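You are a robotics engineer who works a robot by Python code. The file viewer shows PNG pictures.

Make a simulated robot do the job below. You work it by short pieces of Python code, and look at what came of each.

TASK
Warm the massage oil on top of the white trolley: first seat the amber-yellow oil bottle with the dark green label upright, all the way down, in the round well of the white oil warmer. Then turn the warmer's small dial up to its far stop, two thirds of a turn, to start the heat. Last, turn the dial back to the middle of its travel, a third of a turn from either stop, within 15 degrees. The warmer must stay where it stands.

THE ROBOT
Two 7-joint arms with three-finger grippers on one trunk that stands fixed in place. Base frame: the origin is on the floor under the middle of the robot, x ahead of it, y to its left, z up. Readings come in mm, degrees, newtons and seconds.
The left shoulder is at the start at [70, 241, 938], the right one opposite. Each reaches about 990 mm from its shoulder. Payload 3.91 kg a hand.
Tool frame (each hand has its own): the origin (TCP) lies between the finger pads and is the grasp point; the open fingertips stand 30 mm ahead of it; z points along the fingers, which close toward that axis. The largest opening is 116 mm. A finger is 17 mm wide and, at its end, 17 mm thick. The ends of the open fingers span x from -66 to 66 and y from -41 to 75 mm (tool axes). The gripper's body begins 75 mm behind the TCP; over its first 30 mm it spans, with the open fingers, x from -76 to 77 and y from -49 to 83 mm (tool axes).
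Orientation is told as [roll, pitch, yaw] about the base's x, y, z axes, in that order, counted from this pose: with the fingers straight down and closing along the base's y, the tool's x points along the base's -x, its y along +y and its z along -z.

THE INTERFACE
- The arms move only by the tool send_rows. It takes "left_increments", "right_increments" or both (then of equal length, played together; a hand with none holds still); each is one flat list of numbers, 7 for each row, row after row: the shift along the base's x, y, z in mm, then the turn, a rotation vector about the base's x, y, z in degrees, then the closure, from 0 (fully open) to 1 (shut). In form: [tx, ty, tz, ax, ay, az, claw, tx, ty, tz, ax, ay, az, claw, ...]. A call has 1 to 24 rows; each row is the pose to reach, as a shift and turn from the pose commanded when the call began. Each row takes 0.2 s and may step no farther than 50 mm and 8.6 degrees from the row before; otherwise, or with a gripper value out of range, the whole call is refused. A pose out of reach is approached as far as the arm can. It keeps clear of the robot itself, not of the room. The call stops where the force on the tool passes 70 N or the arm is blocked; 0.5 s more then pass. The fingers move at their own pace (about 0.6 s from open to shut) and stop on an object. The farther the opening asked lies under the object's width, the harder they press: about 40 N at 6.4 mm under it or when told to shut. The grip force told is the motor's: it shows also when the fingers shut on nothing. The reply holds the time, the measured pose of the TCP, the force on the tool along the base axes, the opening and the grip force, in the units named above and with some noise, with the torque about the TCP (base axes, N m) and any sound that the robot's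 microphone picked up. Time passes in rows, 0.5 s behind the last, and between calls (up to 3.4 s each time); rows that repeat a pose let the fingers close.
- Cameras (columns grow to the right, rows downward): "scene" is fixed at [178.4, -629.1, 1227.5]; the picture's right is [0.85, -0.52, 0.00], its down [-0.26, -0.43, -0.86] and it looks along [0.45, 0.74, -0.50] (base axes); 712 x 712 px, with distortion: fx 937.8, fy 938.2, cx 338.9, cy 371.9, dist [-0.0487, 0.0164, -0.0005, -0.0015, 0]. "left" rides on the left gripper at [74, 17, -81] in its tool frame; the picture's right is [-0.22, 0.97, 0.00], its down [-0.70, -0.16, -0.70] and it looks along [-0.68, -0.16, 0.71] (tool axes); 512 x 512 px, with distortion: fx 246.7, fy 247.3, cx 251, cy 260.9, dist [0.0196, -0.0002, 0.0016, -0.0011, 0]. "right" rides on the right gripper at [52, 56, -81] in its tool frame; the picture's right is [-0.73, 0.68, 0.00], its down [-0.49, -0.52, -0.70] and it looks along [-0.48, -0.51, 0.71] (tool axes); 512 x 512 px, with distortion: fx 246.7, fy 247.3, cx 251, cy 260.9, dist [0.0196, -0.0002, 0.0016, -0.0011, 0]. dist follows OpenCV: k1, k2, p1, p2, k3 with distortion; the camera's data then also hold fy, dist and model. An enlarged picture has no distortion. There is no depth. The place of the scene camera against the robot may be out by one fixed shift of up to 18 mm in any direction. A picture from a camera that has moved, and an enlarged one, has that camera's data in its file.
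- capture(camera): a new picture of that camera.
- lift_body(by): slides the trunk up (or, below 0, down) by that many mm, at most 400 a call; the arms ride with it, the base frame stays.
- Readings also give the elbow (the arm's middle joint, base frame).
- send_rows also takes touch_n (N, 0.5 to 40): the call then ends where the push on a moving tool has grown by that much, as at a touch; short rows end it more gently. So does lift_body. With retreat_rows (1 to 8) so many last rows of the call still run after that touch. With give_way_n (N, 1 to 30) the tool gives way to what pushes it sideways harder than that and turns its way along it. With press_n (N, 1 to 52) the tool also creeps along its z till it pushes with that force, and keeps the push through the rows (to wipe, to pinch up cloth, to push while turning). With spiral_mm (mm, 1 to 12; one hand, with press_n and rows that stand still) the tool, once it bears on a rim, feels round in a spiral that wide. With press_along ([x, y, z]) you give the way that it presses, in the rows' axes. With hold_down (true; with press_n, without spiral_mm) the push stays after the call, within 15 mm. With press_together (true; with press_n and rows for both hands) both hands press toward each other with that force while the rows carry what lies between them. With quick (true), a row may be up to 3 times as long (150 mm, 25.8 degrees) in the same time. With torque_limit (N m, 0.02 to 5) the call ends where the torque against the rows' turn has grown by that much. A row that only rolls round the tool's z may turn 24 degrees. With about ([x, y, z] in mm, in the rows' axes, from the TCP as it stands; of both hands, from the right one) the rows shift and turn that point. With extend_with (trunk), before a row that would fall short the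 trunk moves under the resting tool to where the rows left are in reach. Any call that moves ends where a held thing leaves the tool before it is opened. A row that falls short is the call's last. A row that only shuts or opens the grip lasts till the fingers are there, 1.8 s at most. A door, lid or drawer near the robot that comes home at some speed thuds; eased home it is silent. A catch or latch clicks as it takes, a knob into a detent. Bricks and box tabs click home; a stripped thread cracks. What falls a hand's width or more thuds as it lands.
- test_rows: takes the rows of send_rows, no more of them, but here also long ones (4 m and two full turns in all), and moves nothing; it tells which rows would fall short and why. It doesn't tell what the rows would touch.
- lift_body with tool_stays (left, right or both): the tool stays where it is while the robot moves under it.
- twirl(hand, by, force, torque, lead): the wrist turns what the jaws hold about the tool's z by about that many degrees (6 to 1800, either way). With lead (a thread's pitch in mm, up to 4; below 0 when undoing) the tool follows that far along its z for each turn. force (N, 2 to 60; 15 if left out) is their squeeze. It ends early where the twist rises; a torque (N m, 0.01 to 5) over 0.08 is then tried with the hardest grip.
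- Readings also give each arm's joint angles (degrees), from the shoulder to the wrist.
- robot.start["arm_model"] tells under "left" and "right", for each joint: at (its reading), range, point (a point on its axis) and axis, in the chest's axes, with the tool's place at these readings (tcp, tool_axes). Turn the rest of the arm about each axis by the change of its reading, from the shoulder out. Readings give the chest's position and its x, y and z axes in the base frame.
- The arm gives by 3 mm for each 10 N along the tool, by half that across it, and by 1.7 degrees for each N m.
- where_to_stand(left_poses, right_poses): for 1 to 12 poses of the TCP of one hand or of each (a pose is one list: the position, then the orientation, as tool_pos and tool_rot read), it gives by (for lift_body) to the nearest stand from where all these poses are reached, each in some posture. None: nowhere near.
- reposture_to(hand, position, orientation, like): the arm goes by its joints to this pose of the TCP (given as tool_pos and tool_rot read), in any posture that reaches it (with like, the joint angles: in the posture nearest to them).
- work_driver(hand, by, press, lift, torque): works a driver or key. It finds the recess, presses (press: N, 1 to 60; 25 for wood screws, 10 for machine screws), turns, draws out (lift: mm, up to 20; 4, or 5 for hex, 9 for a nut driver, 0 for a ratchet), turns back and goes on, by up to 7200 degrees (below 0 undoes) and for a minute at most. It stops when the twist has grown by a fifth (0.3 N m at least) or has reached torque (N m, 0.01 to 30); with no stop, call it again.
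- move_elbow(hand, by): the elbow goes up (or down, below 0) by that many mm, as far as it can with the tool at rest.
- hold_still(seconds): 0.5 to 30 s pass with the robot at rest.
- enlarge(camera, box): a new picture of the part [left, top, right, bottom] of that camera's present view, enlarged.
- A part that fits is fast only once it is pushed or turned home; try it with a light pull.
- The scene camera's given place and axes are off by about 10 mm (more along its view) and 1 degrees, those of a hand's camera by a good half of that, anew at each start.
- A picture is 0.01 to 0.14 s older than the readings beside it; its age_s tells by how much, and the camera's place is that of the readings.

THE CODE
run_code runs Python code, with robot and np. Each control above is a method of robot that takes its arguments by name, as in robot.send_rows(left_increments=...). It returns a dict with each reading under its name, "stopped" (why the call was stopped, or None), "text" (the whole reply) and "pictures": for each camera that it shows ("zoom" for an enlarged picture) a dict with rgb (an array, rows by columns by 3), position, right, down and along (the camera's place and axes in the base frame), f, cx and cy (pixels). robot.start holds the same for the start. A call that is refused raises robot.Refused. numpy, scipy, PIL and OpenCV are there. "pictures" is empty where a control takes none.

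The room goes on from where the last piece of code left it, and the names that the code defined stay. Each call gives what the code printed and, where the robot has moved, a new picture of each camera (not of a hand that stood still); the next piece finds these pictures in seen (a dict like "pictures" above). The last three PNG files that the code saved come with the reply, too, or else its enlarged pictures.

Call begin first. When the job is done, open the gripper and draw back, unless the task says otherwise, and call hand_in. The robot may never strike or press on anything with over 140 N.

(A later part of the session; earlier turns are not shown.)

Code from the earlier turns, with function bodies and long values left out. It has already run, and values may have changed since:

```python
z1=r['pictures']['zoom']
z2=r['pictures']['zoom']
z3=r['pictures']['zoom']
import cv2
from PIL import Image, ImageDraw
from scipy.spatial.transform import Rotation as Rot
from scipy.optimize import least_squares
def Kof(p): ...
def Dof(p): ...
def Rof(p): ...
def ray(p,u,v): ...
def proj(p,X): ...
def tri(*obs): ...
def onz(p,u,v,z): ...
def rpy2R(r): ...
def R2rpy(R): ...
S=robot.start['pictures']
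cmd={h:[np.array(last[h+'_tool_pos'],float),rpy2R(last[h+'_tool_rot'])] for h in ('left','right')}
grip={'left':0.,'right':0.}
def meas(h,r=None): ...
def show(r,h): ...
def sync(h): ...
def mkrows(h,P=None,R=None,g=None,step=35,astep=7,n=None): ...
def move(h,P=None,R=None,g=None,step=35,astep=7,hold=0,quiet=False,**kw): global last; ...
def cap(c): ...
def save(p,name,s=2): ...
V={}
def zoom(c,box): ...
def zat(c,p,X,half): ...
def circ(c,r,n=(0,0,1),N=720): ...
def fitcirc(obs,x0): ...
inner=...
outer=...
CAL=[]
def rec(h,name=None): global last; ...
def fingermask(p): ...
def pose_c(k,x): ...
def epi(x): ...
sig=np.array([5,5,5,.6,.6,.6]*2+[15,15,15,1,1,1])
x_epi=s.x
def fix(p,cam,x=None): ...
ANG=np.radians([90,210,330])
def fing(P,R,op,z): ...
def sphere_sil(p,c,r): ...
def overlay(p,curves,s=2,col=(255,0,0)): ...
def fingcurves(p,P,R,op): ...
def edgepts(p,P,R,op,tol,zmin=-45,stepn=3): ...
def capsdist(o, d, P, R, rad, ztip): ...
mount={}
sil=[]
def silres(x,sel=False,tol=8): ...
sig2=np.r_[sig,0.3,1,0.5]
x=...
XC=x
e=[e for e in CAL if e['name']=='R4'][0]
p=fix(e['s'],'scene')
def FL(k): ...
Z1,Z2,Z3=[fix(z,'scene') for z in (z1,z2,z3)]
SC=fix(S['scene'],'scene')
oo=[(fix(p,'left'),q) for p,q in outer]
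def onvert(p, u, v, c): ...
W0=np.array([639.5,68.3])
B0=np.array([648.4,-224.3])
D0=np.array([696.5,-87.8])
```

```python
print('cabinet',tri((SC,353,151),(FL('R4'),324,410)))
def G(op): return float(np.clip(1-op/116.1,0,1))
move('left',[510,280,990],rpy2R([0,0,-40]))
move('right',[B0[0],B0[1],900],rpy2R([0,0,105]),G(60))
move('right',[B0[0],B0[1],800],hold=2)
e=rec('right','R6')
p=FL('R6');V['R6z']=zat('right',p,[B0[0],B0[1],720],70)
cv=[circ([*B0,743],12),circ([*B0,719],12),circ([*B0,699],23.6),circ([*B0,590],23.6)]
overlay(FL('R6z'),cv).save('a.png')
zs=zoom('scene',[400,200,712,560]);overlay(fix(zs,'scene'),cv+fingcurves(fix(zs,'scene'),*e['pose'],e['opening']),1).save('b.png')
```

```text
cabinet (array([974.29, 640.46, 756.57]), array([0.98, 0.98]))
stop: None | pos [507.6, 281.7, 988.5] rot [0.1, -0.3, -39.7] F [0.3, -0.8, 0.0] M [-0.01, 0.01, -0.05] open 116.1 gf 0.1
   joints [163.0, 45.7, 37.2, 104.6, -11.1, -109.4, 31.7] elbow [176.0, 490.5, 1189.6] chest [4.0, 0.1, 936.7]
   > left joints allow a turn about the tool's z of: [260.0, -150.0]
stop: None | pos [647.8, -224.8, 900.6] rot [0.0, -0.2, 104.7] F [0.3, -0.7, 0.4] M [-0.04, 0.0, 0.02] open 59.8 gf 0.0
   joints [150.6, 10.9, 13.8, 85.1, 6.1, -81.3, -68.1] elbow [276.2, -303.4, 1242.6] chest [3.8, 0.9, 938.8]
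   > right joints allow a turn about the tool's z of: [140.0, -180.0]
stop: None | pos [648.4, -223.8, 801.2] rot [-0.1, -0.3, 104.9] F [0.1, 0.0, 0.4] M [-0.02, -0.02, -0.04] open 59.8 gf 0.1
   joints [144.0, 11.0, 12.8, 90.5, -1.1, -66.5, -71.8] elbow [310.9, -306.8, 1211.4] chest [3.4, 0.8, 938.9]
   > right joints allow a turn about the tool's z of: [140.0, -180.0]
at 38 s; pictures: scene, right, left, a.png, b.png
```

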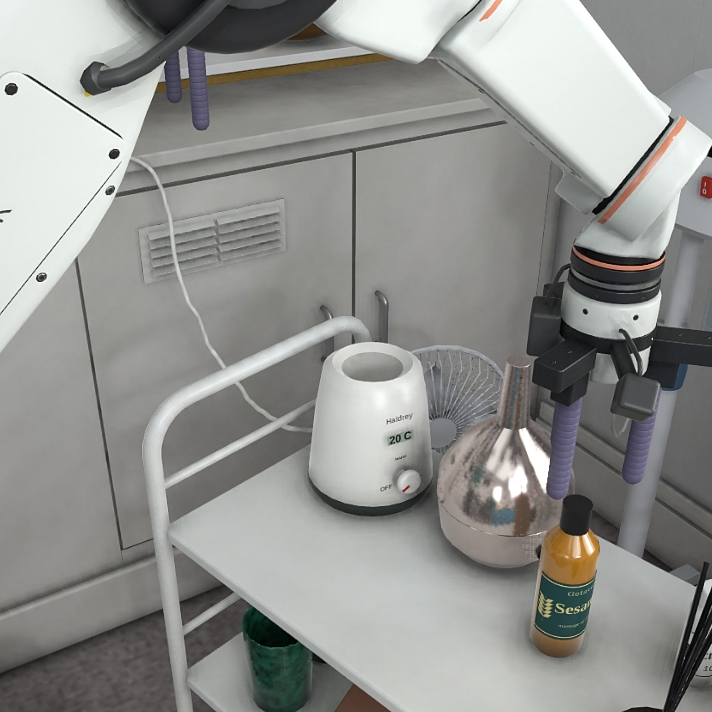

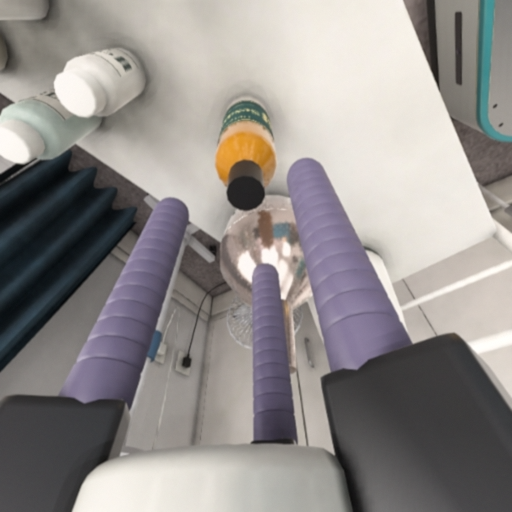

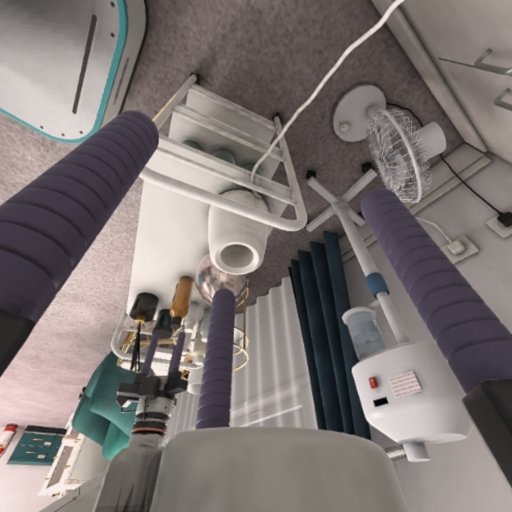

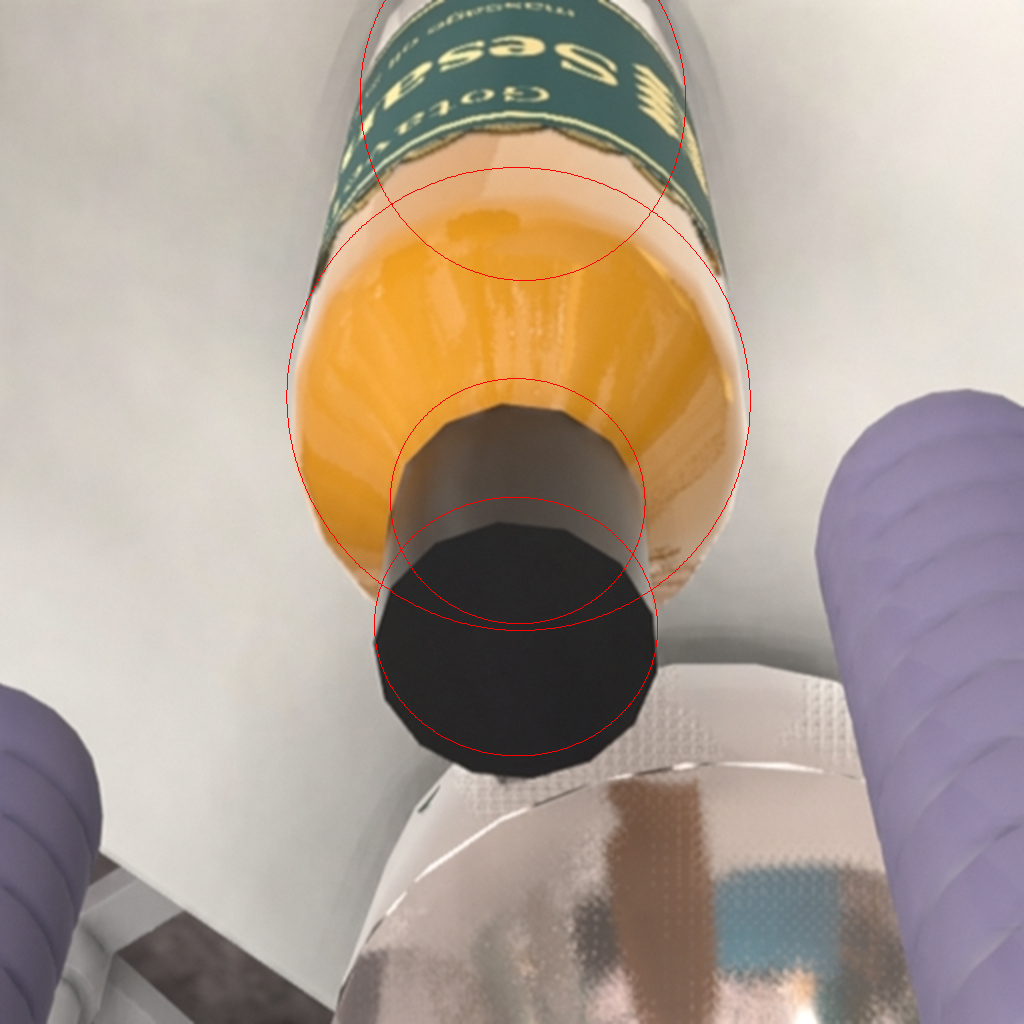

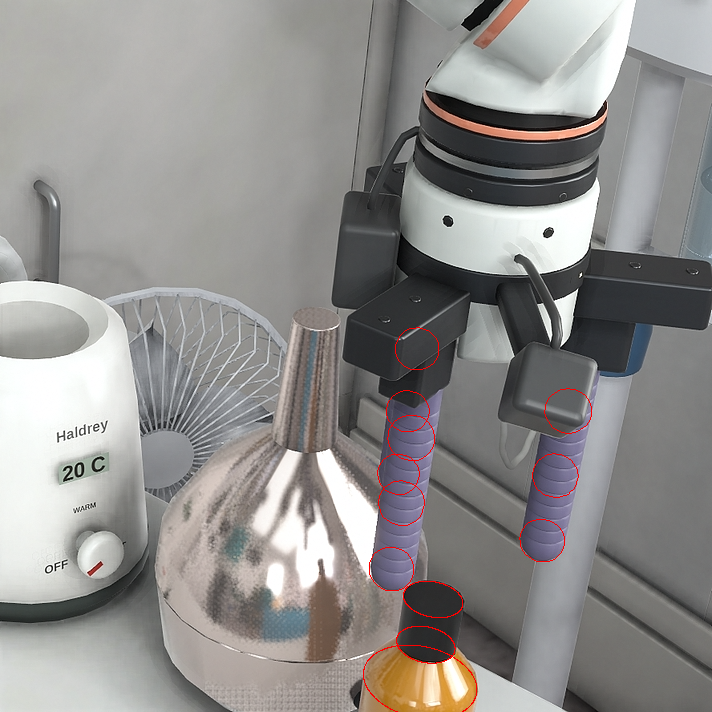

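```python
X,res=tri((Z2,313,110),(FL('R6z'),258,324.5),(FL('R5z'),151,150));print(X,res)
X2,res=tri((Z2,313,110),(FL('R6z'),258,324.5));print(X2,res)
B0=(X2[:2]+X[:2])/2
HANDV=[(fix(zs,'scene'),e['pose'])]
move('right',[B0[0],B0[1],746],step=15,hold=2,touch_n=4)
r=move('right',g=G(27),hold=3)
r=move('right',g=G(17),hold=4)
zs=zoom('scene',[480,380,700,600])
```

```text
[ 649.31 -223.41  742.25] [0.51 0.66 0.35]
[ 649.79 -222.95  741.75] [0.53 0.53]
stop: None | pos [647.6, -223.8, 746.5] rot [0.0, -0.3, 104.9] F [0.3, 0.6, 0.9] M [0.01, 0.0, 0.05] open 59.8 gf 0.1
   joints [139.6, 10.6, 12.2, 91.9, -4.4, -59.4, -73.2] elbow [331.3, -304.0, 1196.5] chest [3.7, 0.8, 938.8]
   > right joints allow a turn about the tool's z of: [140.0, -140.0]
stop: None | pos [647.9, -223.1, 747.0] rot [0.0, -0.3, 104.9] F [0.4, -0.4, 0.4] M [0.01, -0.01, 0.01] open 26.5 gf 0.1
   joints [139.5, 10.5, 12.3, 91.7, -4.3, -59.6, -73.1] elbow [331.3, -304.0, 1196.5] chest [3.7, 0.8, 938.8]
   > right joints allow a turn about the tool's z of: [140.0, -140.0]
stop: None | pos [647.8, -223.2, 747.0] rot [0.2, -0.2, 105.0] F [0.1, 0.0, -0.8] M [0.08, 0.05, -0.02] open 24.1 gf 39.5
   joints [139.5, 10.6, 12.3, 91.6, -4.2, -59.8, -73.1] elbow [331.3, -304.0, 1196.5] chest [3.7, 0.8, 938.8]
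   > right joints allow a turn about the tool's z of: [140.0, -140.0]
at 43 s; pictures: scene, right, 074_zoom.png
```

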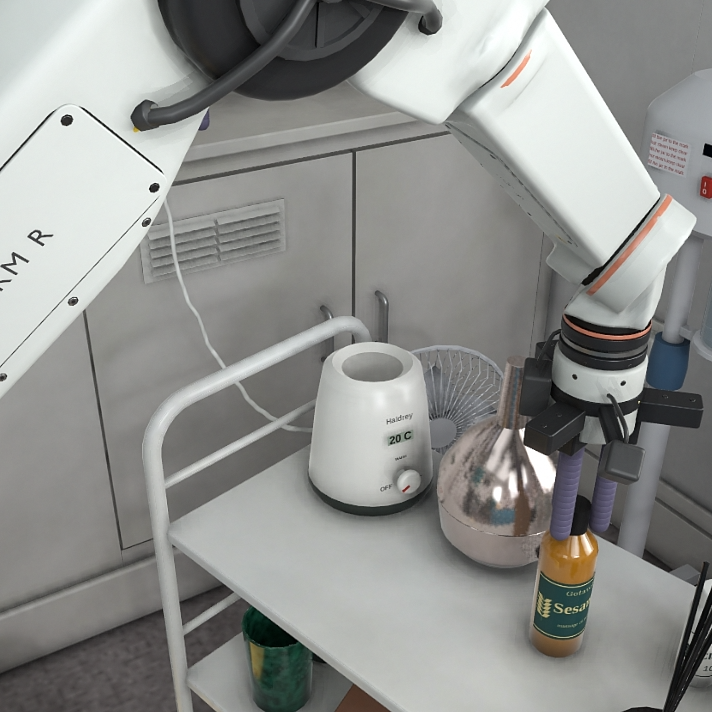

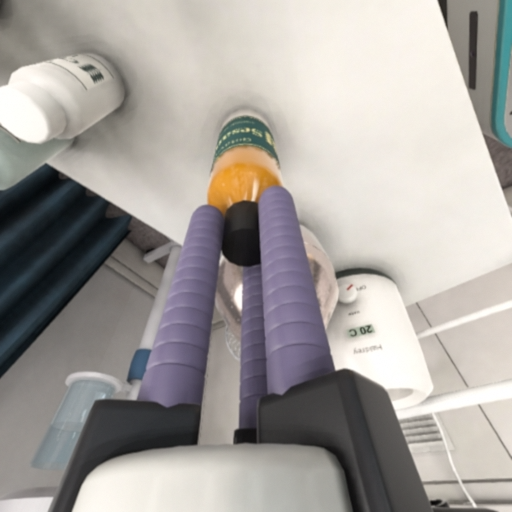

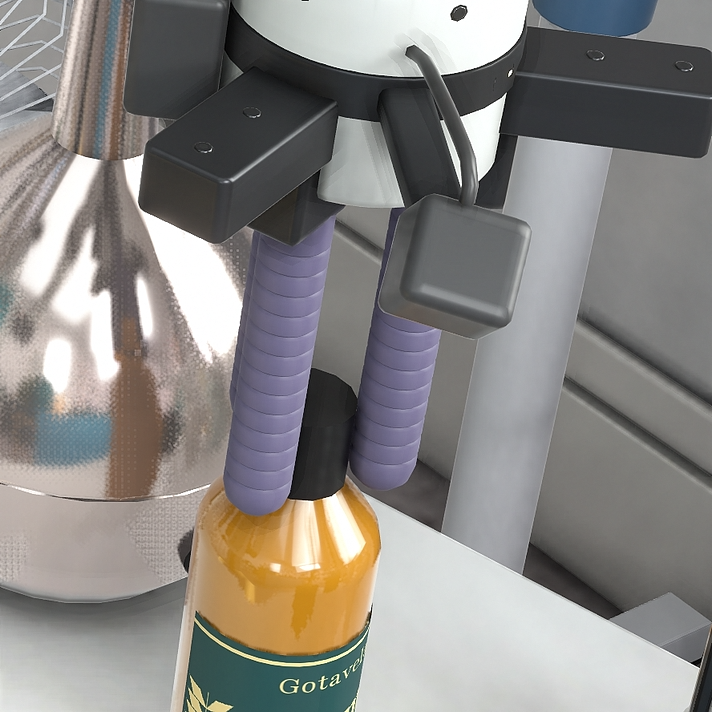

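```python
KN=np.array([632.3,-14.3,636.4])
V['R7']=cap('right');V['R7z']=zat('right',FL('R7'),KN+[0,0,15],43)
Pg=meas('right')[0]
move('right',cmd['right'][0]+[0,0,30],step=10)
move('right',[B0[0],B0[1],940],step=30)
r=robot.hold_still(seconds=1);last=r;show(r,'right')
rows=[]
p0=cmd['right'][0]
for P in ([600,-100,940],[610,0,940],[W0[0],W0[1],940],[W0[0],W0[1],805]):
    rows+=list(np.array(P)-p0)+[0,0,0,grip['right']]
print(robot.test_rows(right_increments=[float(a) for a in rows])['text'])
```

```text
stop: None | pos [647.1, -223.9, 775.5] rot [0.1, -0.1, 105.0] F [-0.1, 0.2, -2.0] M [0.01, -0.01, -0.01] open 24.1 gf 39.1
   joints [142.1, 10.9, 12.6, 91.1, -2.6, -63.6, -72.2] elbow [321.3, -303.2, 1207.1] chest [3.7, 0.7, 938.8]
   > right joints allow a turn about the tool's z of: [140.0, -180.0]
stop: None | pos [648.4, -223.8, 942.6] rot [0.2, -0.1, 105.0] F [0.2, 0.7, -1.3] M [-0.05, -0.02, 0.03] open 24.1 gf 39.5
   joints [152.1, 10.5, 14.4, 81.1, 9.7, -88.2, -66.2] elbow [268.7, -302.3, 1248.1] chest [3.7, 0.8, 938.7]
   > right joints allow a turn about the tool's z of: [150.0, -180.0]
stop: None | pos [648.4, -224.0, 942.1] rot [0.1, -0.1, 105.0] F [0.3, -1.7, -2.7] M [-0.01, 0.02, -0.02] open 24.1 gf 39.4
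   joints [152.2, 10.5, 14.4, 81.2, 9.6, -88.1, -66.3] elbow [268.7, -302.3, 1248.1] chest [3.7, 0.7, 938.8]
every row is in reach
at 47 s; pictures: scene, right, 077_zoom.png
```

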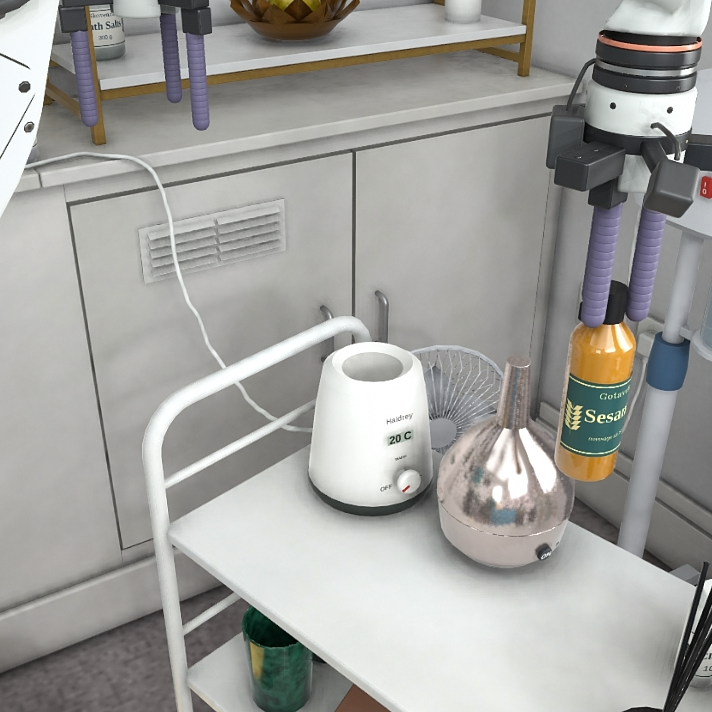

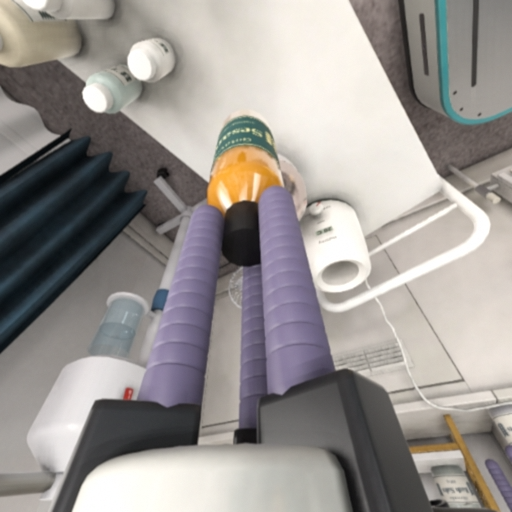

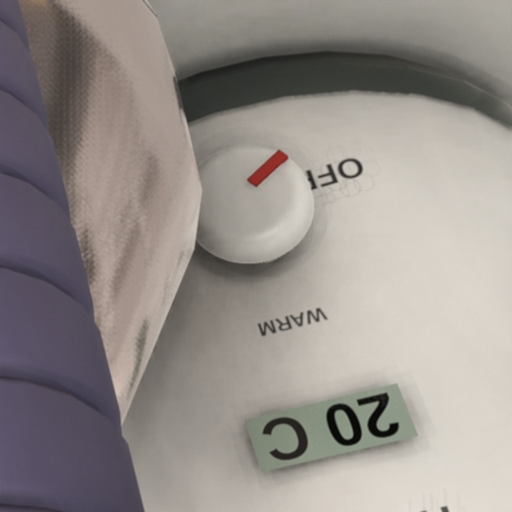

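```python
move('right',[600,-110,940],quiet=True)
move('right',[610,0,940],quiet=True)
move('right',[W0[0],W0[1],940],step=20,hold=2)
move('right',[W0[0],W0[1],910],step=15,hold=2)
e=rec('right','R8');P,R=e['pose']
def bottle(P,R): return [circ(P+R[:,2]*d,r,R[:,2]) for d,r in [(4.5,12),(28,12),(48,23.6),(157,23.6)]]
well=[circ([*W0,729.7],32),circ([*W0,736.7],42.8)]
zs=fix(zoom('scene',[280,190,470,400]),'scene');overlay(zs,bottle(P,R)+well,1).save('a.png')
pl=fix(cap('left'),'left');zl=fix(zat('left',pl,[*W0,780],60),'left');overlay(zl,bottle(P,R)+well,2).save('b.png')
zr=fix(zat('right',FL('R8'),[*W0,760],75),'right');overlay(zr,bottle(P,R)+well,2).save('c.png')
```

```text
stop: None | pos [638.0, 69.0, 940.5] rot [-0.2, -0.1, 104.8] F [0.9, 0.1, -1.9] M [0.0, -0.02, 0.04] open 24.1 gf 39.1
   joints [143.6, -12.8, 30.3, 63.2, 19.8, -94.6, -43.1] elbow [305.2, -143.3, 1209.9] chest [3.1, 1.6, 937.8]
   > right joints allow a turn about the tool's z of: [10.0, -200.0]
stop: None | pos [638.1, 68.8, 909.3] rot [-0.1, 0.0, 104.8] F [-0.2, 0.1, -1.9] M [-0.05, -0.02, -0.02] open 24.1 gf 39.6
   joints [142.6, -13.0, 29.8, 66.1, 17.7, -89.6, -44.9] elbow [310.0, -141.2, 1203.8] chest [3.3, 1.8, 937.8]
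   > right joints allow a turn about the tool's z of: [10.0, -200.0]
at 52 s; pictures: scene, right, a.png, b.png, c.png
```

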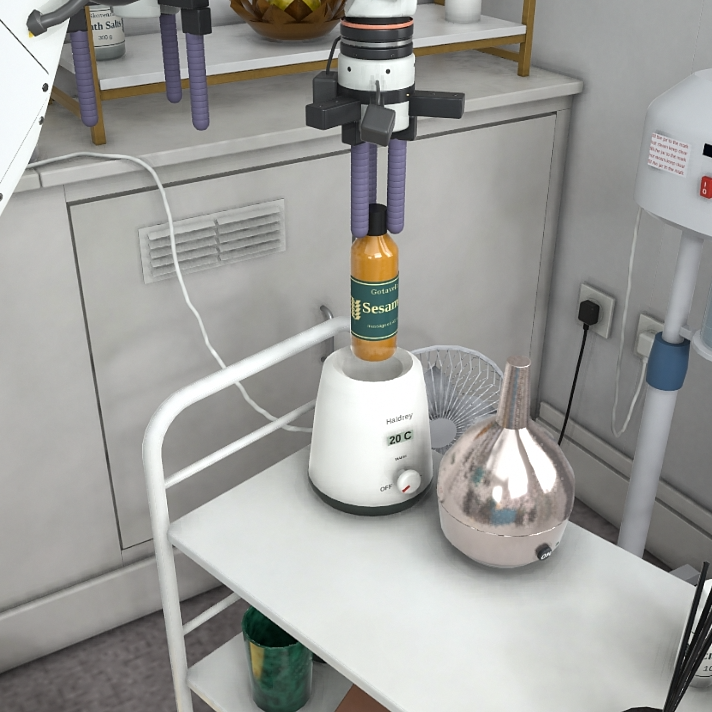

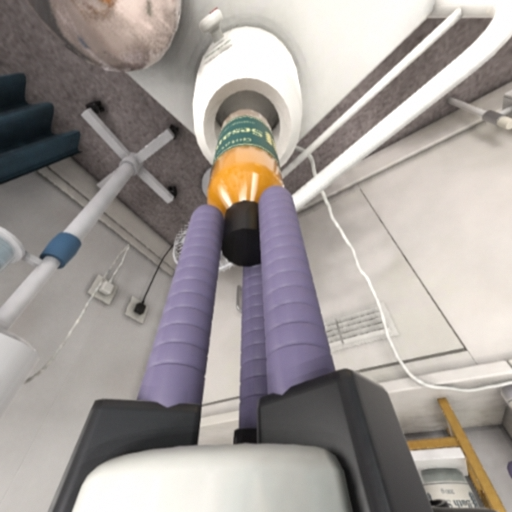

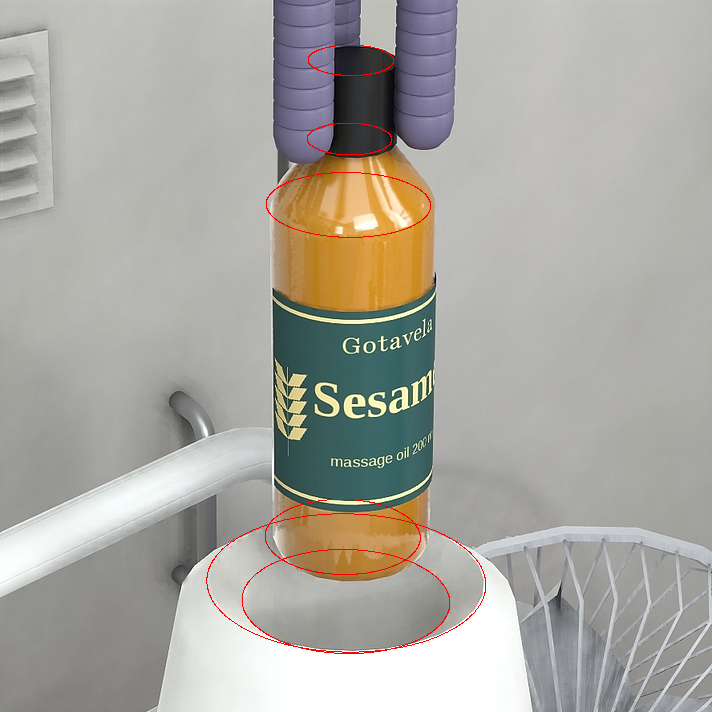

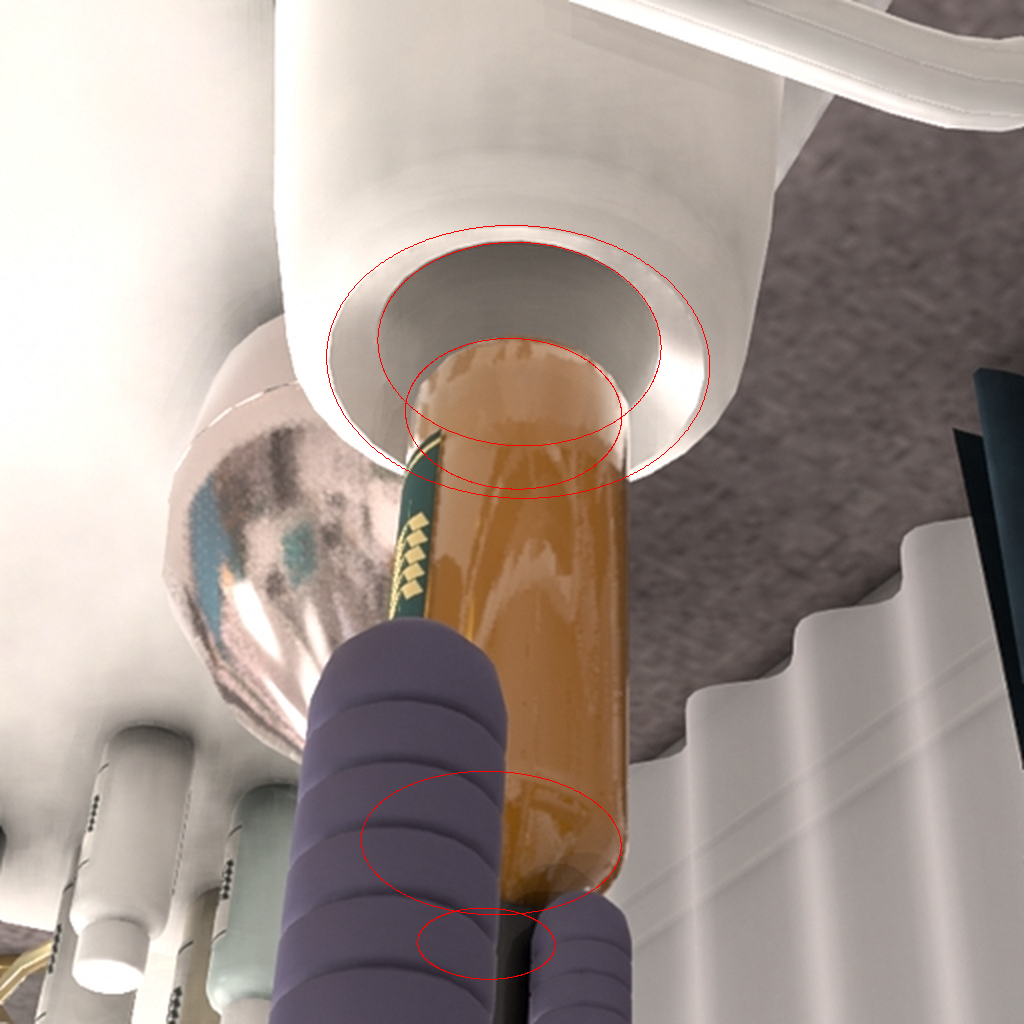

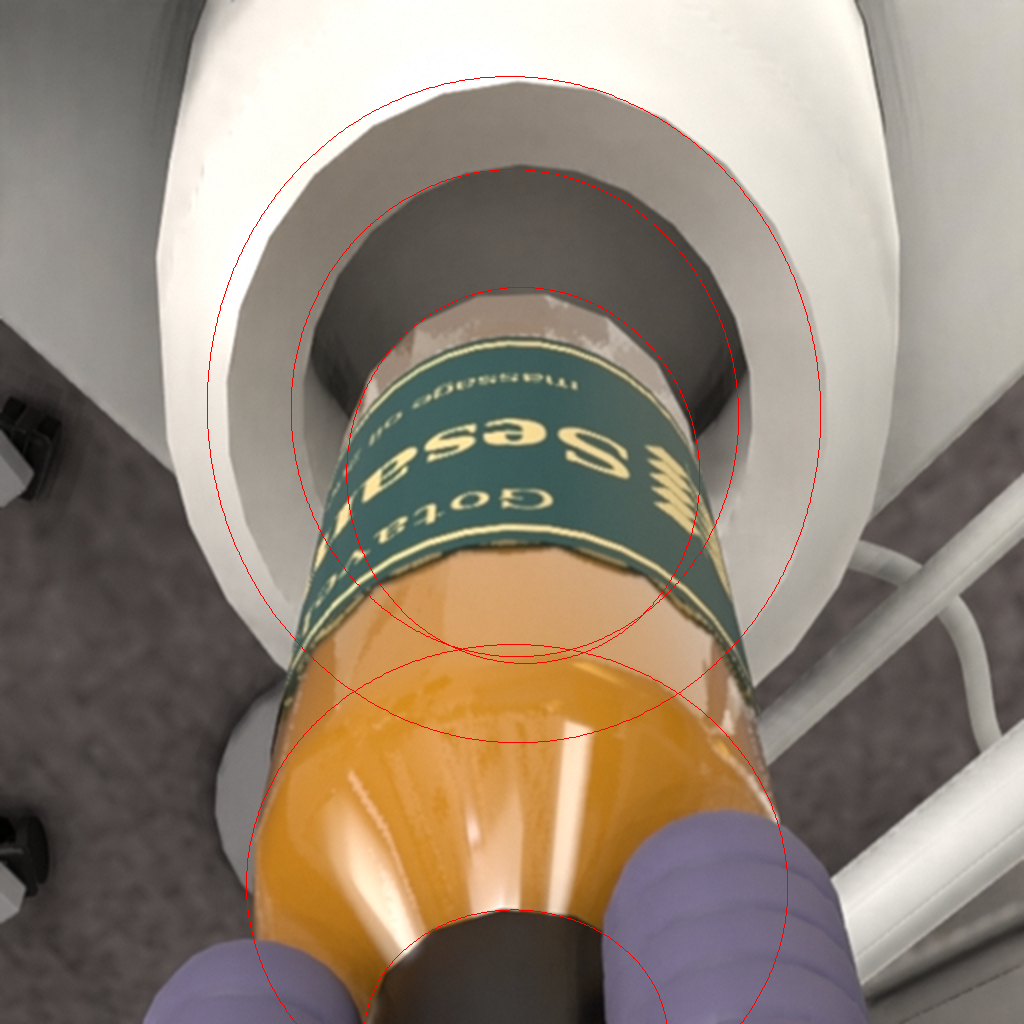

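```python
r=move('right',[W0[0]-0.5,W0[1],830],step=8,touch_n=4)
if not r['stopped']:
    r=move('right',[W0[0]-0.5,W0[1],795],step=2,touch_n=4)
r=robot.hold_still(seconds=1);last=r;show(r,'right')
zs=fix(zoom('scene',[280,250,490,530]),'scene')
```

```text
stop: None | pos [638.7, 68.7, 829.7] rot [-0.1, 0.0, 104.8] F [1.0, 0.3, -2.5] M [0.01, -0.02, 0.0] open 24.1 gf 39.5
   joints [138.2, -12.6, 30.3, 72.0, 9.6, -78.0, -47.0] elbow [331.4, -143.9, 1185.7] chest [3.5, 1.8, 938.1]
   > right joints allow a turn about the tool's z of: [20.0, -200.0]
stop: None | pos [638.7, 69.5, 795.1] rot [-0.1, 0.0, 104.8] F [0.1, 0.7, -2.0] M [0.0, -0.03, 0.0] open 24.1 gf 39.6
   joints [136.0, -13.4, 29.4, 73.5, 7.6, -73.3, -48.2] elbow [337.4, -138.2, 1173.3] chest [3.5, 1.9, 938.1]
   > right joints allow a turn about the tool's z of: [20.0, -200.0]
stop: None | pos [638.6, 69.4, 795.2] rot [-0.1, 0.0, 104.8] F [-0.3, -0.3, -2.2] M [-0.02, -0.02, 0.02] open 24.1 gf 39.3
   joints [136.0, -13.4, 29.4, 73.5, 7.6, -73.3, -48.2] elbow [338.0, -141.1, 1173.8] chest [3.5, 1.8, 938.1]
at 61 s; pictures: scene, right, 098_zoom.png
```

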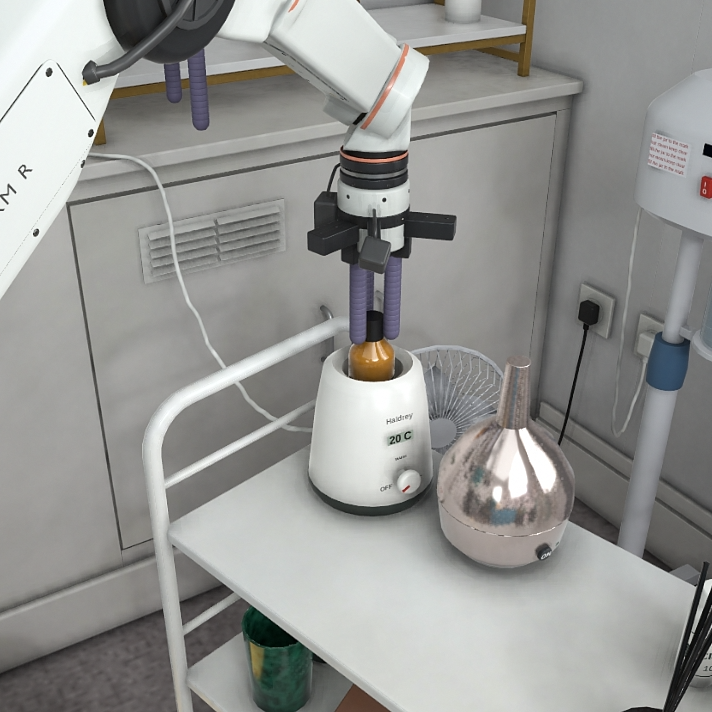

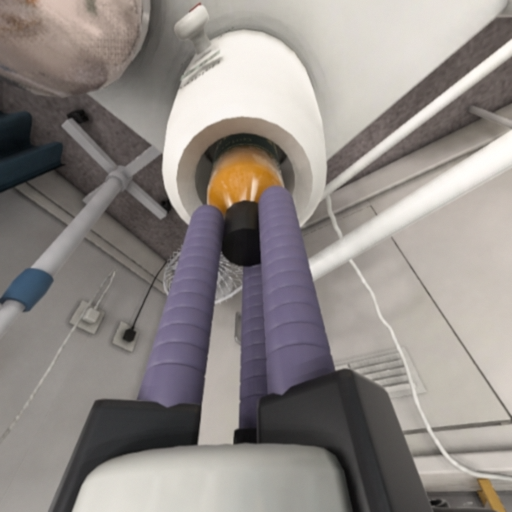

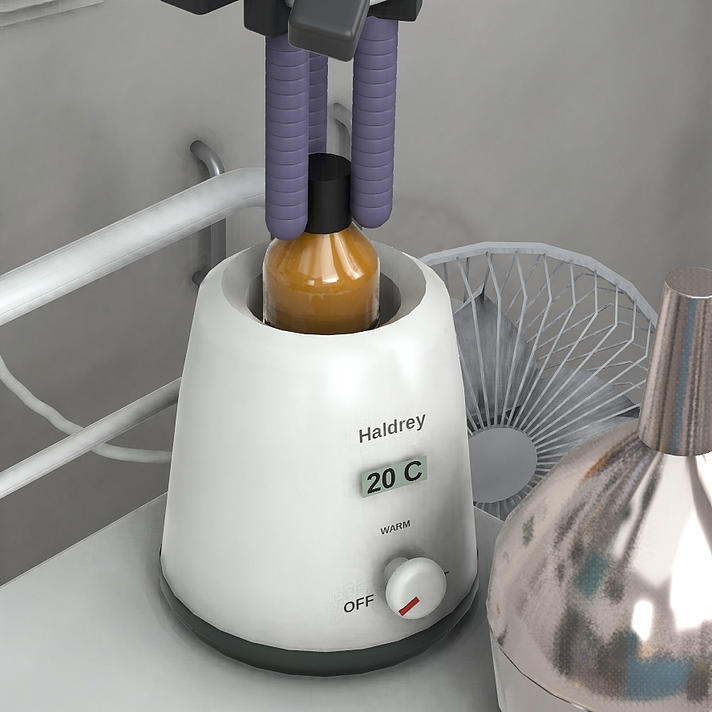

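```python
V['R9']=cap('right');V['R9z']=zat('right',FL('R9'),KN,43)
r=move('right',[W0[0]-0.5,W0[1],768],step=1.5,touch_n=4)
r=robot.hold_still(seconds=1);last=r;show(r,'right')
zs=fix(zoom('scene',[280,250,490,530]),'scene')
```

```text
stop: stopped in row 8 (right hand): the force on the tool changed by as much as was asked; the commanded pose now lies on the row's line, as far along as the tool got | pos [638.8, 68.6, 788.3] rot [-0.2, 0.0, 104.8] F [0.1, 0.5, -0.7] M [0.04, -0.01, 0.0] open 24.1 gf 39.3
   joints [135.4, -13.5, 29.2, 73.8, 7.0, -72.2, -48.6] elbow [339.9, -137.4, 1169.8] chest [3.3, 1.8, 938.1]
   > right joints allow a turn about the tool's z of: [10.0, -200.0]
   > stopped in row 8 (right hand): the force on the tool changed by as much as was asked; the commanded pose now lies on the row's line, as far along as the tool got
stop: None | pos [638.9, 68.6, 788.3] rot [-0.1, 0.0, 104.8] F [0.5, -0.2, -0.6] M [0.03, 0.01, -0.03] open 24.1 gf 38.9
   joints [135.4, -13.5, 29.2, 73.7, 7.1, -72.2, -48.6] elbow [339.9, -137.4, 1169.8] chest [3.4, 1.8, 938.1]
at 64 s; pictures: scene, right, 101_zoom.png, 104_zoom.png
```

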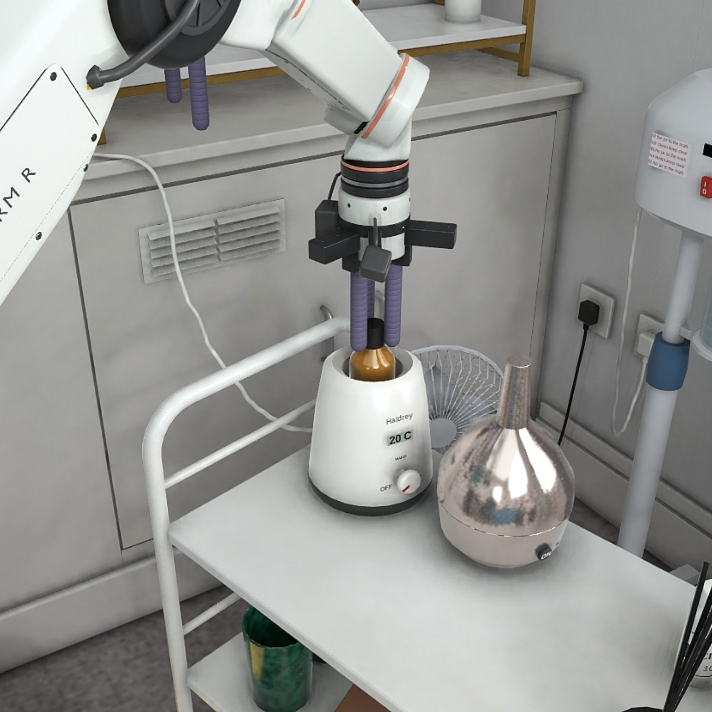

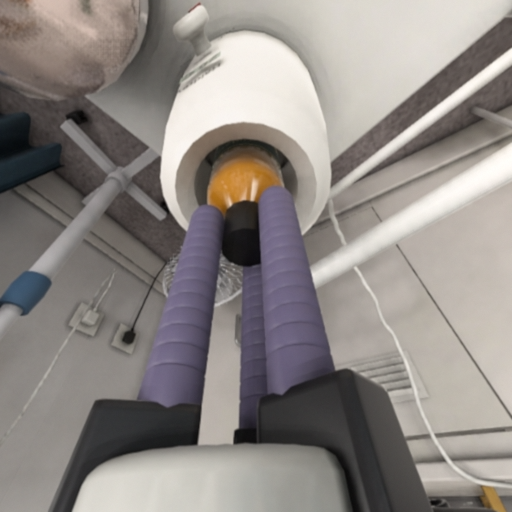

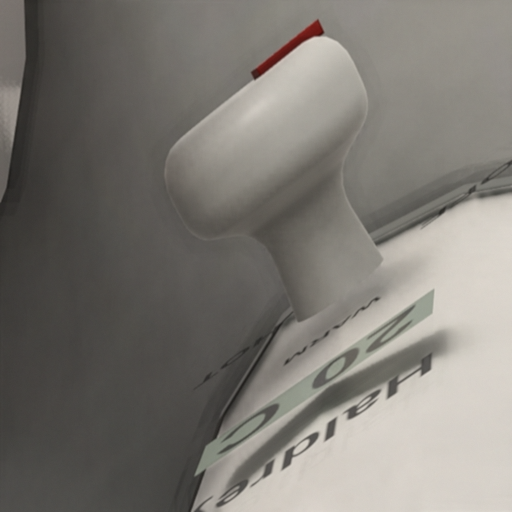

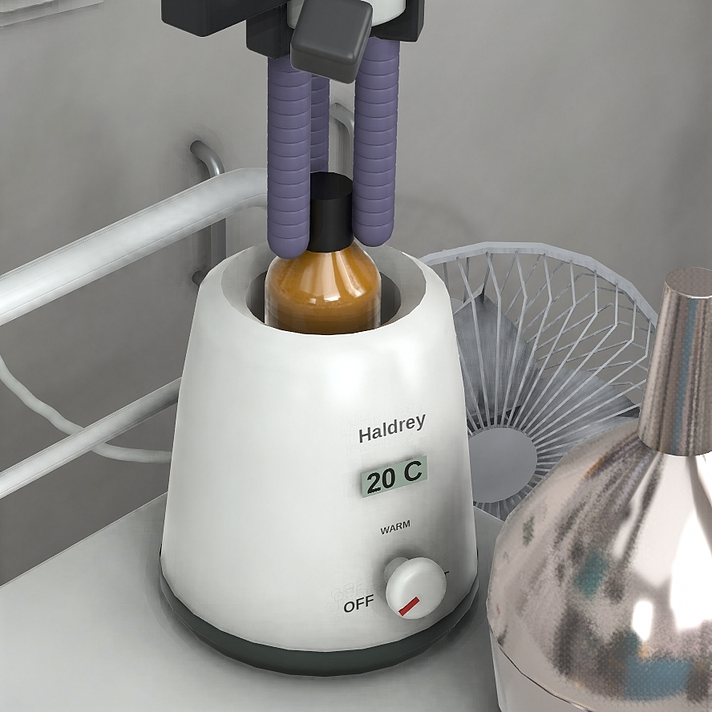

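```python
r=move('right',cmd['right'][0]+[0,0,-2.0],step=0.5,hold=3)
if r['right_ft_force'][2]>2.5:
    r=move('right',cmd['right'][0]+[0,0,1.5],step=0.5,hold=2)
    r=move('right',g=G(30),hold=3)
    r=move('right',g=G(50),hold=2)
    r=move('right',cmd['right'][0]+[0,0,90],step=15,hold=1)
    e=rec('right','R10')
    zs=fix(zoom('scene',[280,250,490,530]),'scene')
    V['R10z']=zat('right',FL('R10'),[*W0,740],60)
```

```text
stop: None | pos [638.3, 68.9, 788.3] rot [-0.1, 0.1, 104.7] F [0.8, -0.7, 2.8] M [-0.06, 0.0, 0.01] open 24.1 gf 39.1
   joints [135.4, -13.6, 29.2, 73.8, 7.0, -72.2, -48.5] elbow [340.2, -138.1, 1171.0] chest [3.1, 1.7, 938.1]
   > right joints allow a turn about the tool's z of: [10.0, -200.0]
stop: None | pos [637.2, 68.5, 786.4] rot [-0.2, 0.0, 104.7] F [0.2, 0.2, 0.7] M [0.01, -0.05, -0.01] open 24.1 gf 39.3
   joints [135.5, -13.6, 29.2, 74.0, 7.0, -72.0, -48.5] elbow [341.9, -140.7, 1174.2] chest [3.3, 1.8, 938.0]
   > right joints allow a turn about the tool's z of: [10.0, -200.0]
stop: None | pos [637.6, 68.5, 786.4] rot [-0.1, 0.1, 104.7] F [1.2, 0.7, -0.6] M [-0.03, 0.01, -0.02] open 30.1 gf 0.0
   joints [135.4, -13.6, 29.2, 73.8, 7.0, -72.2, -48.5] elbow [341.9, -140.7, 1174.2] chest [3.3, 1.8, 938.1]
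   > right joints allow a turn about the tool's z of: [10.0, -200.0]
stop: None | pos [637.5, 69.4, 786.4] rot [-0.1, 0.1, 104.7] F [-0.4, 0.2, -0.6] M [-0.03, 0.02, 0.03] open 49.7 gf 0.1
   joints [135.4, -13.7, 29.2, 73.7, 7.1, -72.4, -48.4] elbow [340.4, -135.8, 1170.3] chest [3.3, 1.8, 938.1]
   > right joints allow a turn about the tool's z of: [10.0, -200.0]
stop: None | pos [636.6, 68.2, 877.7] rot [-0.1, 0.1, 104.7] F [-0.4, -0.1, 0.1] M [-0.02, 0.02, -0.03] open 49.7 gf 0.1
   joints [140.7, -11.6, 31.7, 69.5, 12.1, -84.6, -44.7] elbow [320.8, -150.0, 1197.9] chest [3.3, 1.8, 938.0]
   > right joints allow a turn about the tool's z of: [20.0, -200.0]
at 72 s; pictures: scene, right, 114_zoom.png, 115_zoom.png
```

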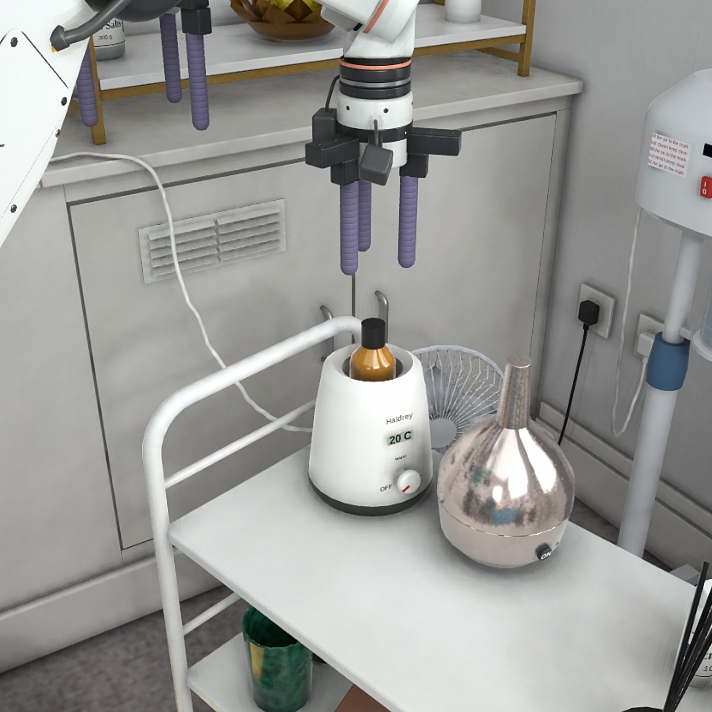

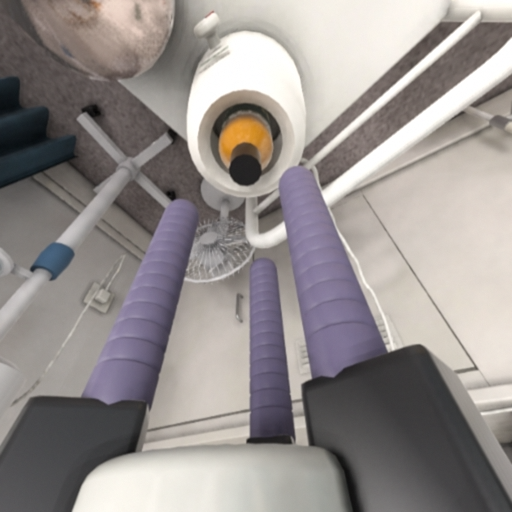

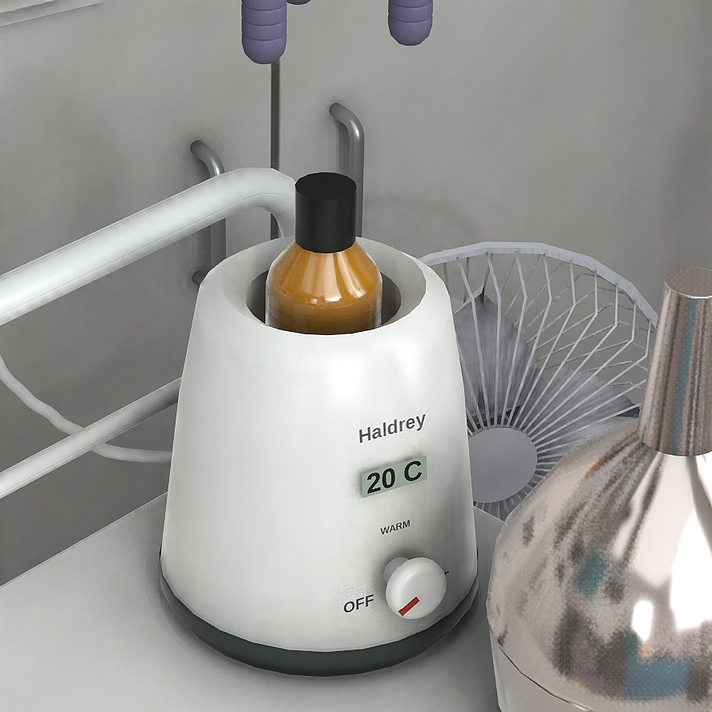

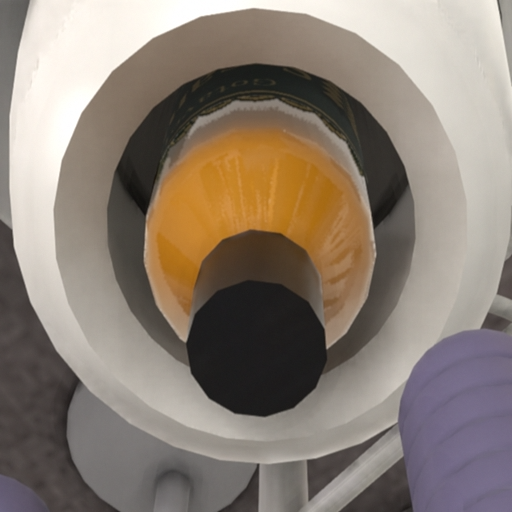

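```python
# knob: rounded disc fit to silhouettes
def knobpts(c,n,r,h,rr,N=72):
    n=n/np.linalg.norm(n);out=[]
    for sgn in (1,-1):
        for a in np.linspace(0,np.pi/2,7):
            out.append(circ(c+n*sgn*(h-rr+rr*np.sin(a)),r-rr+rr*np.cos(a),n,N))
    return np.vstack(out)
def hull(p,X): 
    uv=proj(p,X).astype(np.float32);return cv2.convexHull(uv)
obsK=[(FL('R9z'),[(165,168),(175,143),(215,107),(300,45),(325,36),(355,65),(368,105),(360,135),(170,200),(195,235),(220,240)]),
      (FL('R7z'),[(314,210),(300,243),(252,264),(215,255),(300,167),(250,146),(215,156)]),
      (Z3,[(293,428),(305,470),(378,504),(440,480),(480,400),(465,340),(410,312),(350,328),(310,375)]),
      (FL('L3z'),[(165,201),(173,200),(178,254),(168,253),(161,230)])]
def nn(a): return np.array([np.sin(np.radians(a)),-np.cos(np.radians(a)),0])
def f(x):
    X=knobpts(x[:3],nn(x[3]),x[4],x[5],x[6]);res=[]
    for i,(p,pts) in enumerate(obsK):
        H=hull(p,X);sc=np.linalg.norm(p['position']-x[:3])/p['f'];off=x[7+2*i:9+2*i]
        res+=[cv2.pointPolygonTest(H,(float(u+off[0]/sc),float(v+off[1]/sc)),True)*sc/0.15 for u,v in pts]
    return np.r_[res,x[7:]/0.8]
s=least_squares(f,np.r_[KN,-5,13,5.5,4,np.zeros(8)]+1e-3,diff_step=None,x_scale=1,jac=lambda x:np.array([(f(x+0.05*e)-f(x-0.05*e))/0.1 for e in np.eye(15)]).T)
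print(s.x,np.abs(s.fun).max());xk=s.x
def boxl(lo,hi,Rm=np.eye(3),t=np.zeros(3)):
    c=np.array([[a,b,d] for a in (lo[0],hi[0]) for b in (lo[1],hi[1]) for d in (lo[2],hi[2])],float)@Rm.T+t
    return [c[[i,j]] for i in range(8) for j in range(i) if bin(i^j).count('1')==1]
def handlines(op):
    L=[]
    for a in ANG:
        Rz=Rot.from_euler('z',a).as_matrix()
        L+=boxl([30,-12,-118],[83,12,-97],Rz)+boxl([op/2-3,-12,-97],[op/2+25,12,-73],Rz)
    L+=[circ([0,0,z],r,N=40) for z,r in [(-75,30),(-105,38),(-140,38),(-175,38)]]
    L+=boxl([-15,-15,-26],[15,15,2],mount['right'][1],mount['right'][0])
    return L
e=CAL[-1];P,R=e['pose']
zs=fix(zoom('scene',[260,0,520,290]),'scene');overlay(zs,[P+l@R.T for l in handlines(50)],2).save('a.png')
p,(P,R)=HANDV[0];overlay(p,[P+l@R.T for l in handlines(60)],2).save('b.png')
```

```text
[632.53 -13.43 636.16  -4.21  13.1    4.56   3.42  -0.11   0.98  -1.6   -0.53  -0.82  -0.08   0.11  -0.02] 4.10960673278156
at 72 s; pictures: a.png, b.png
```

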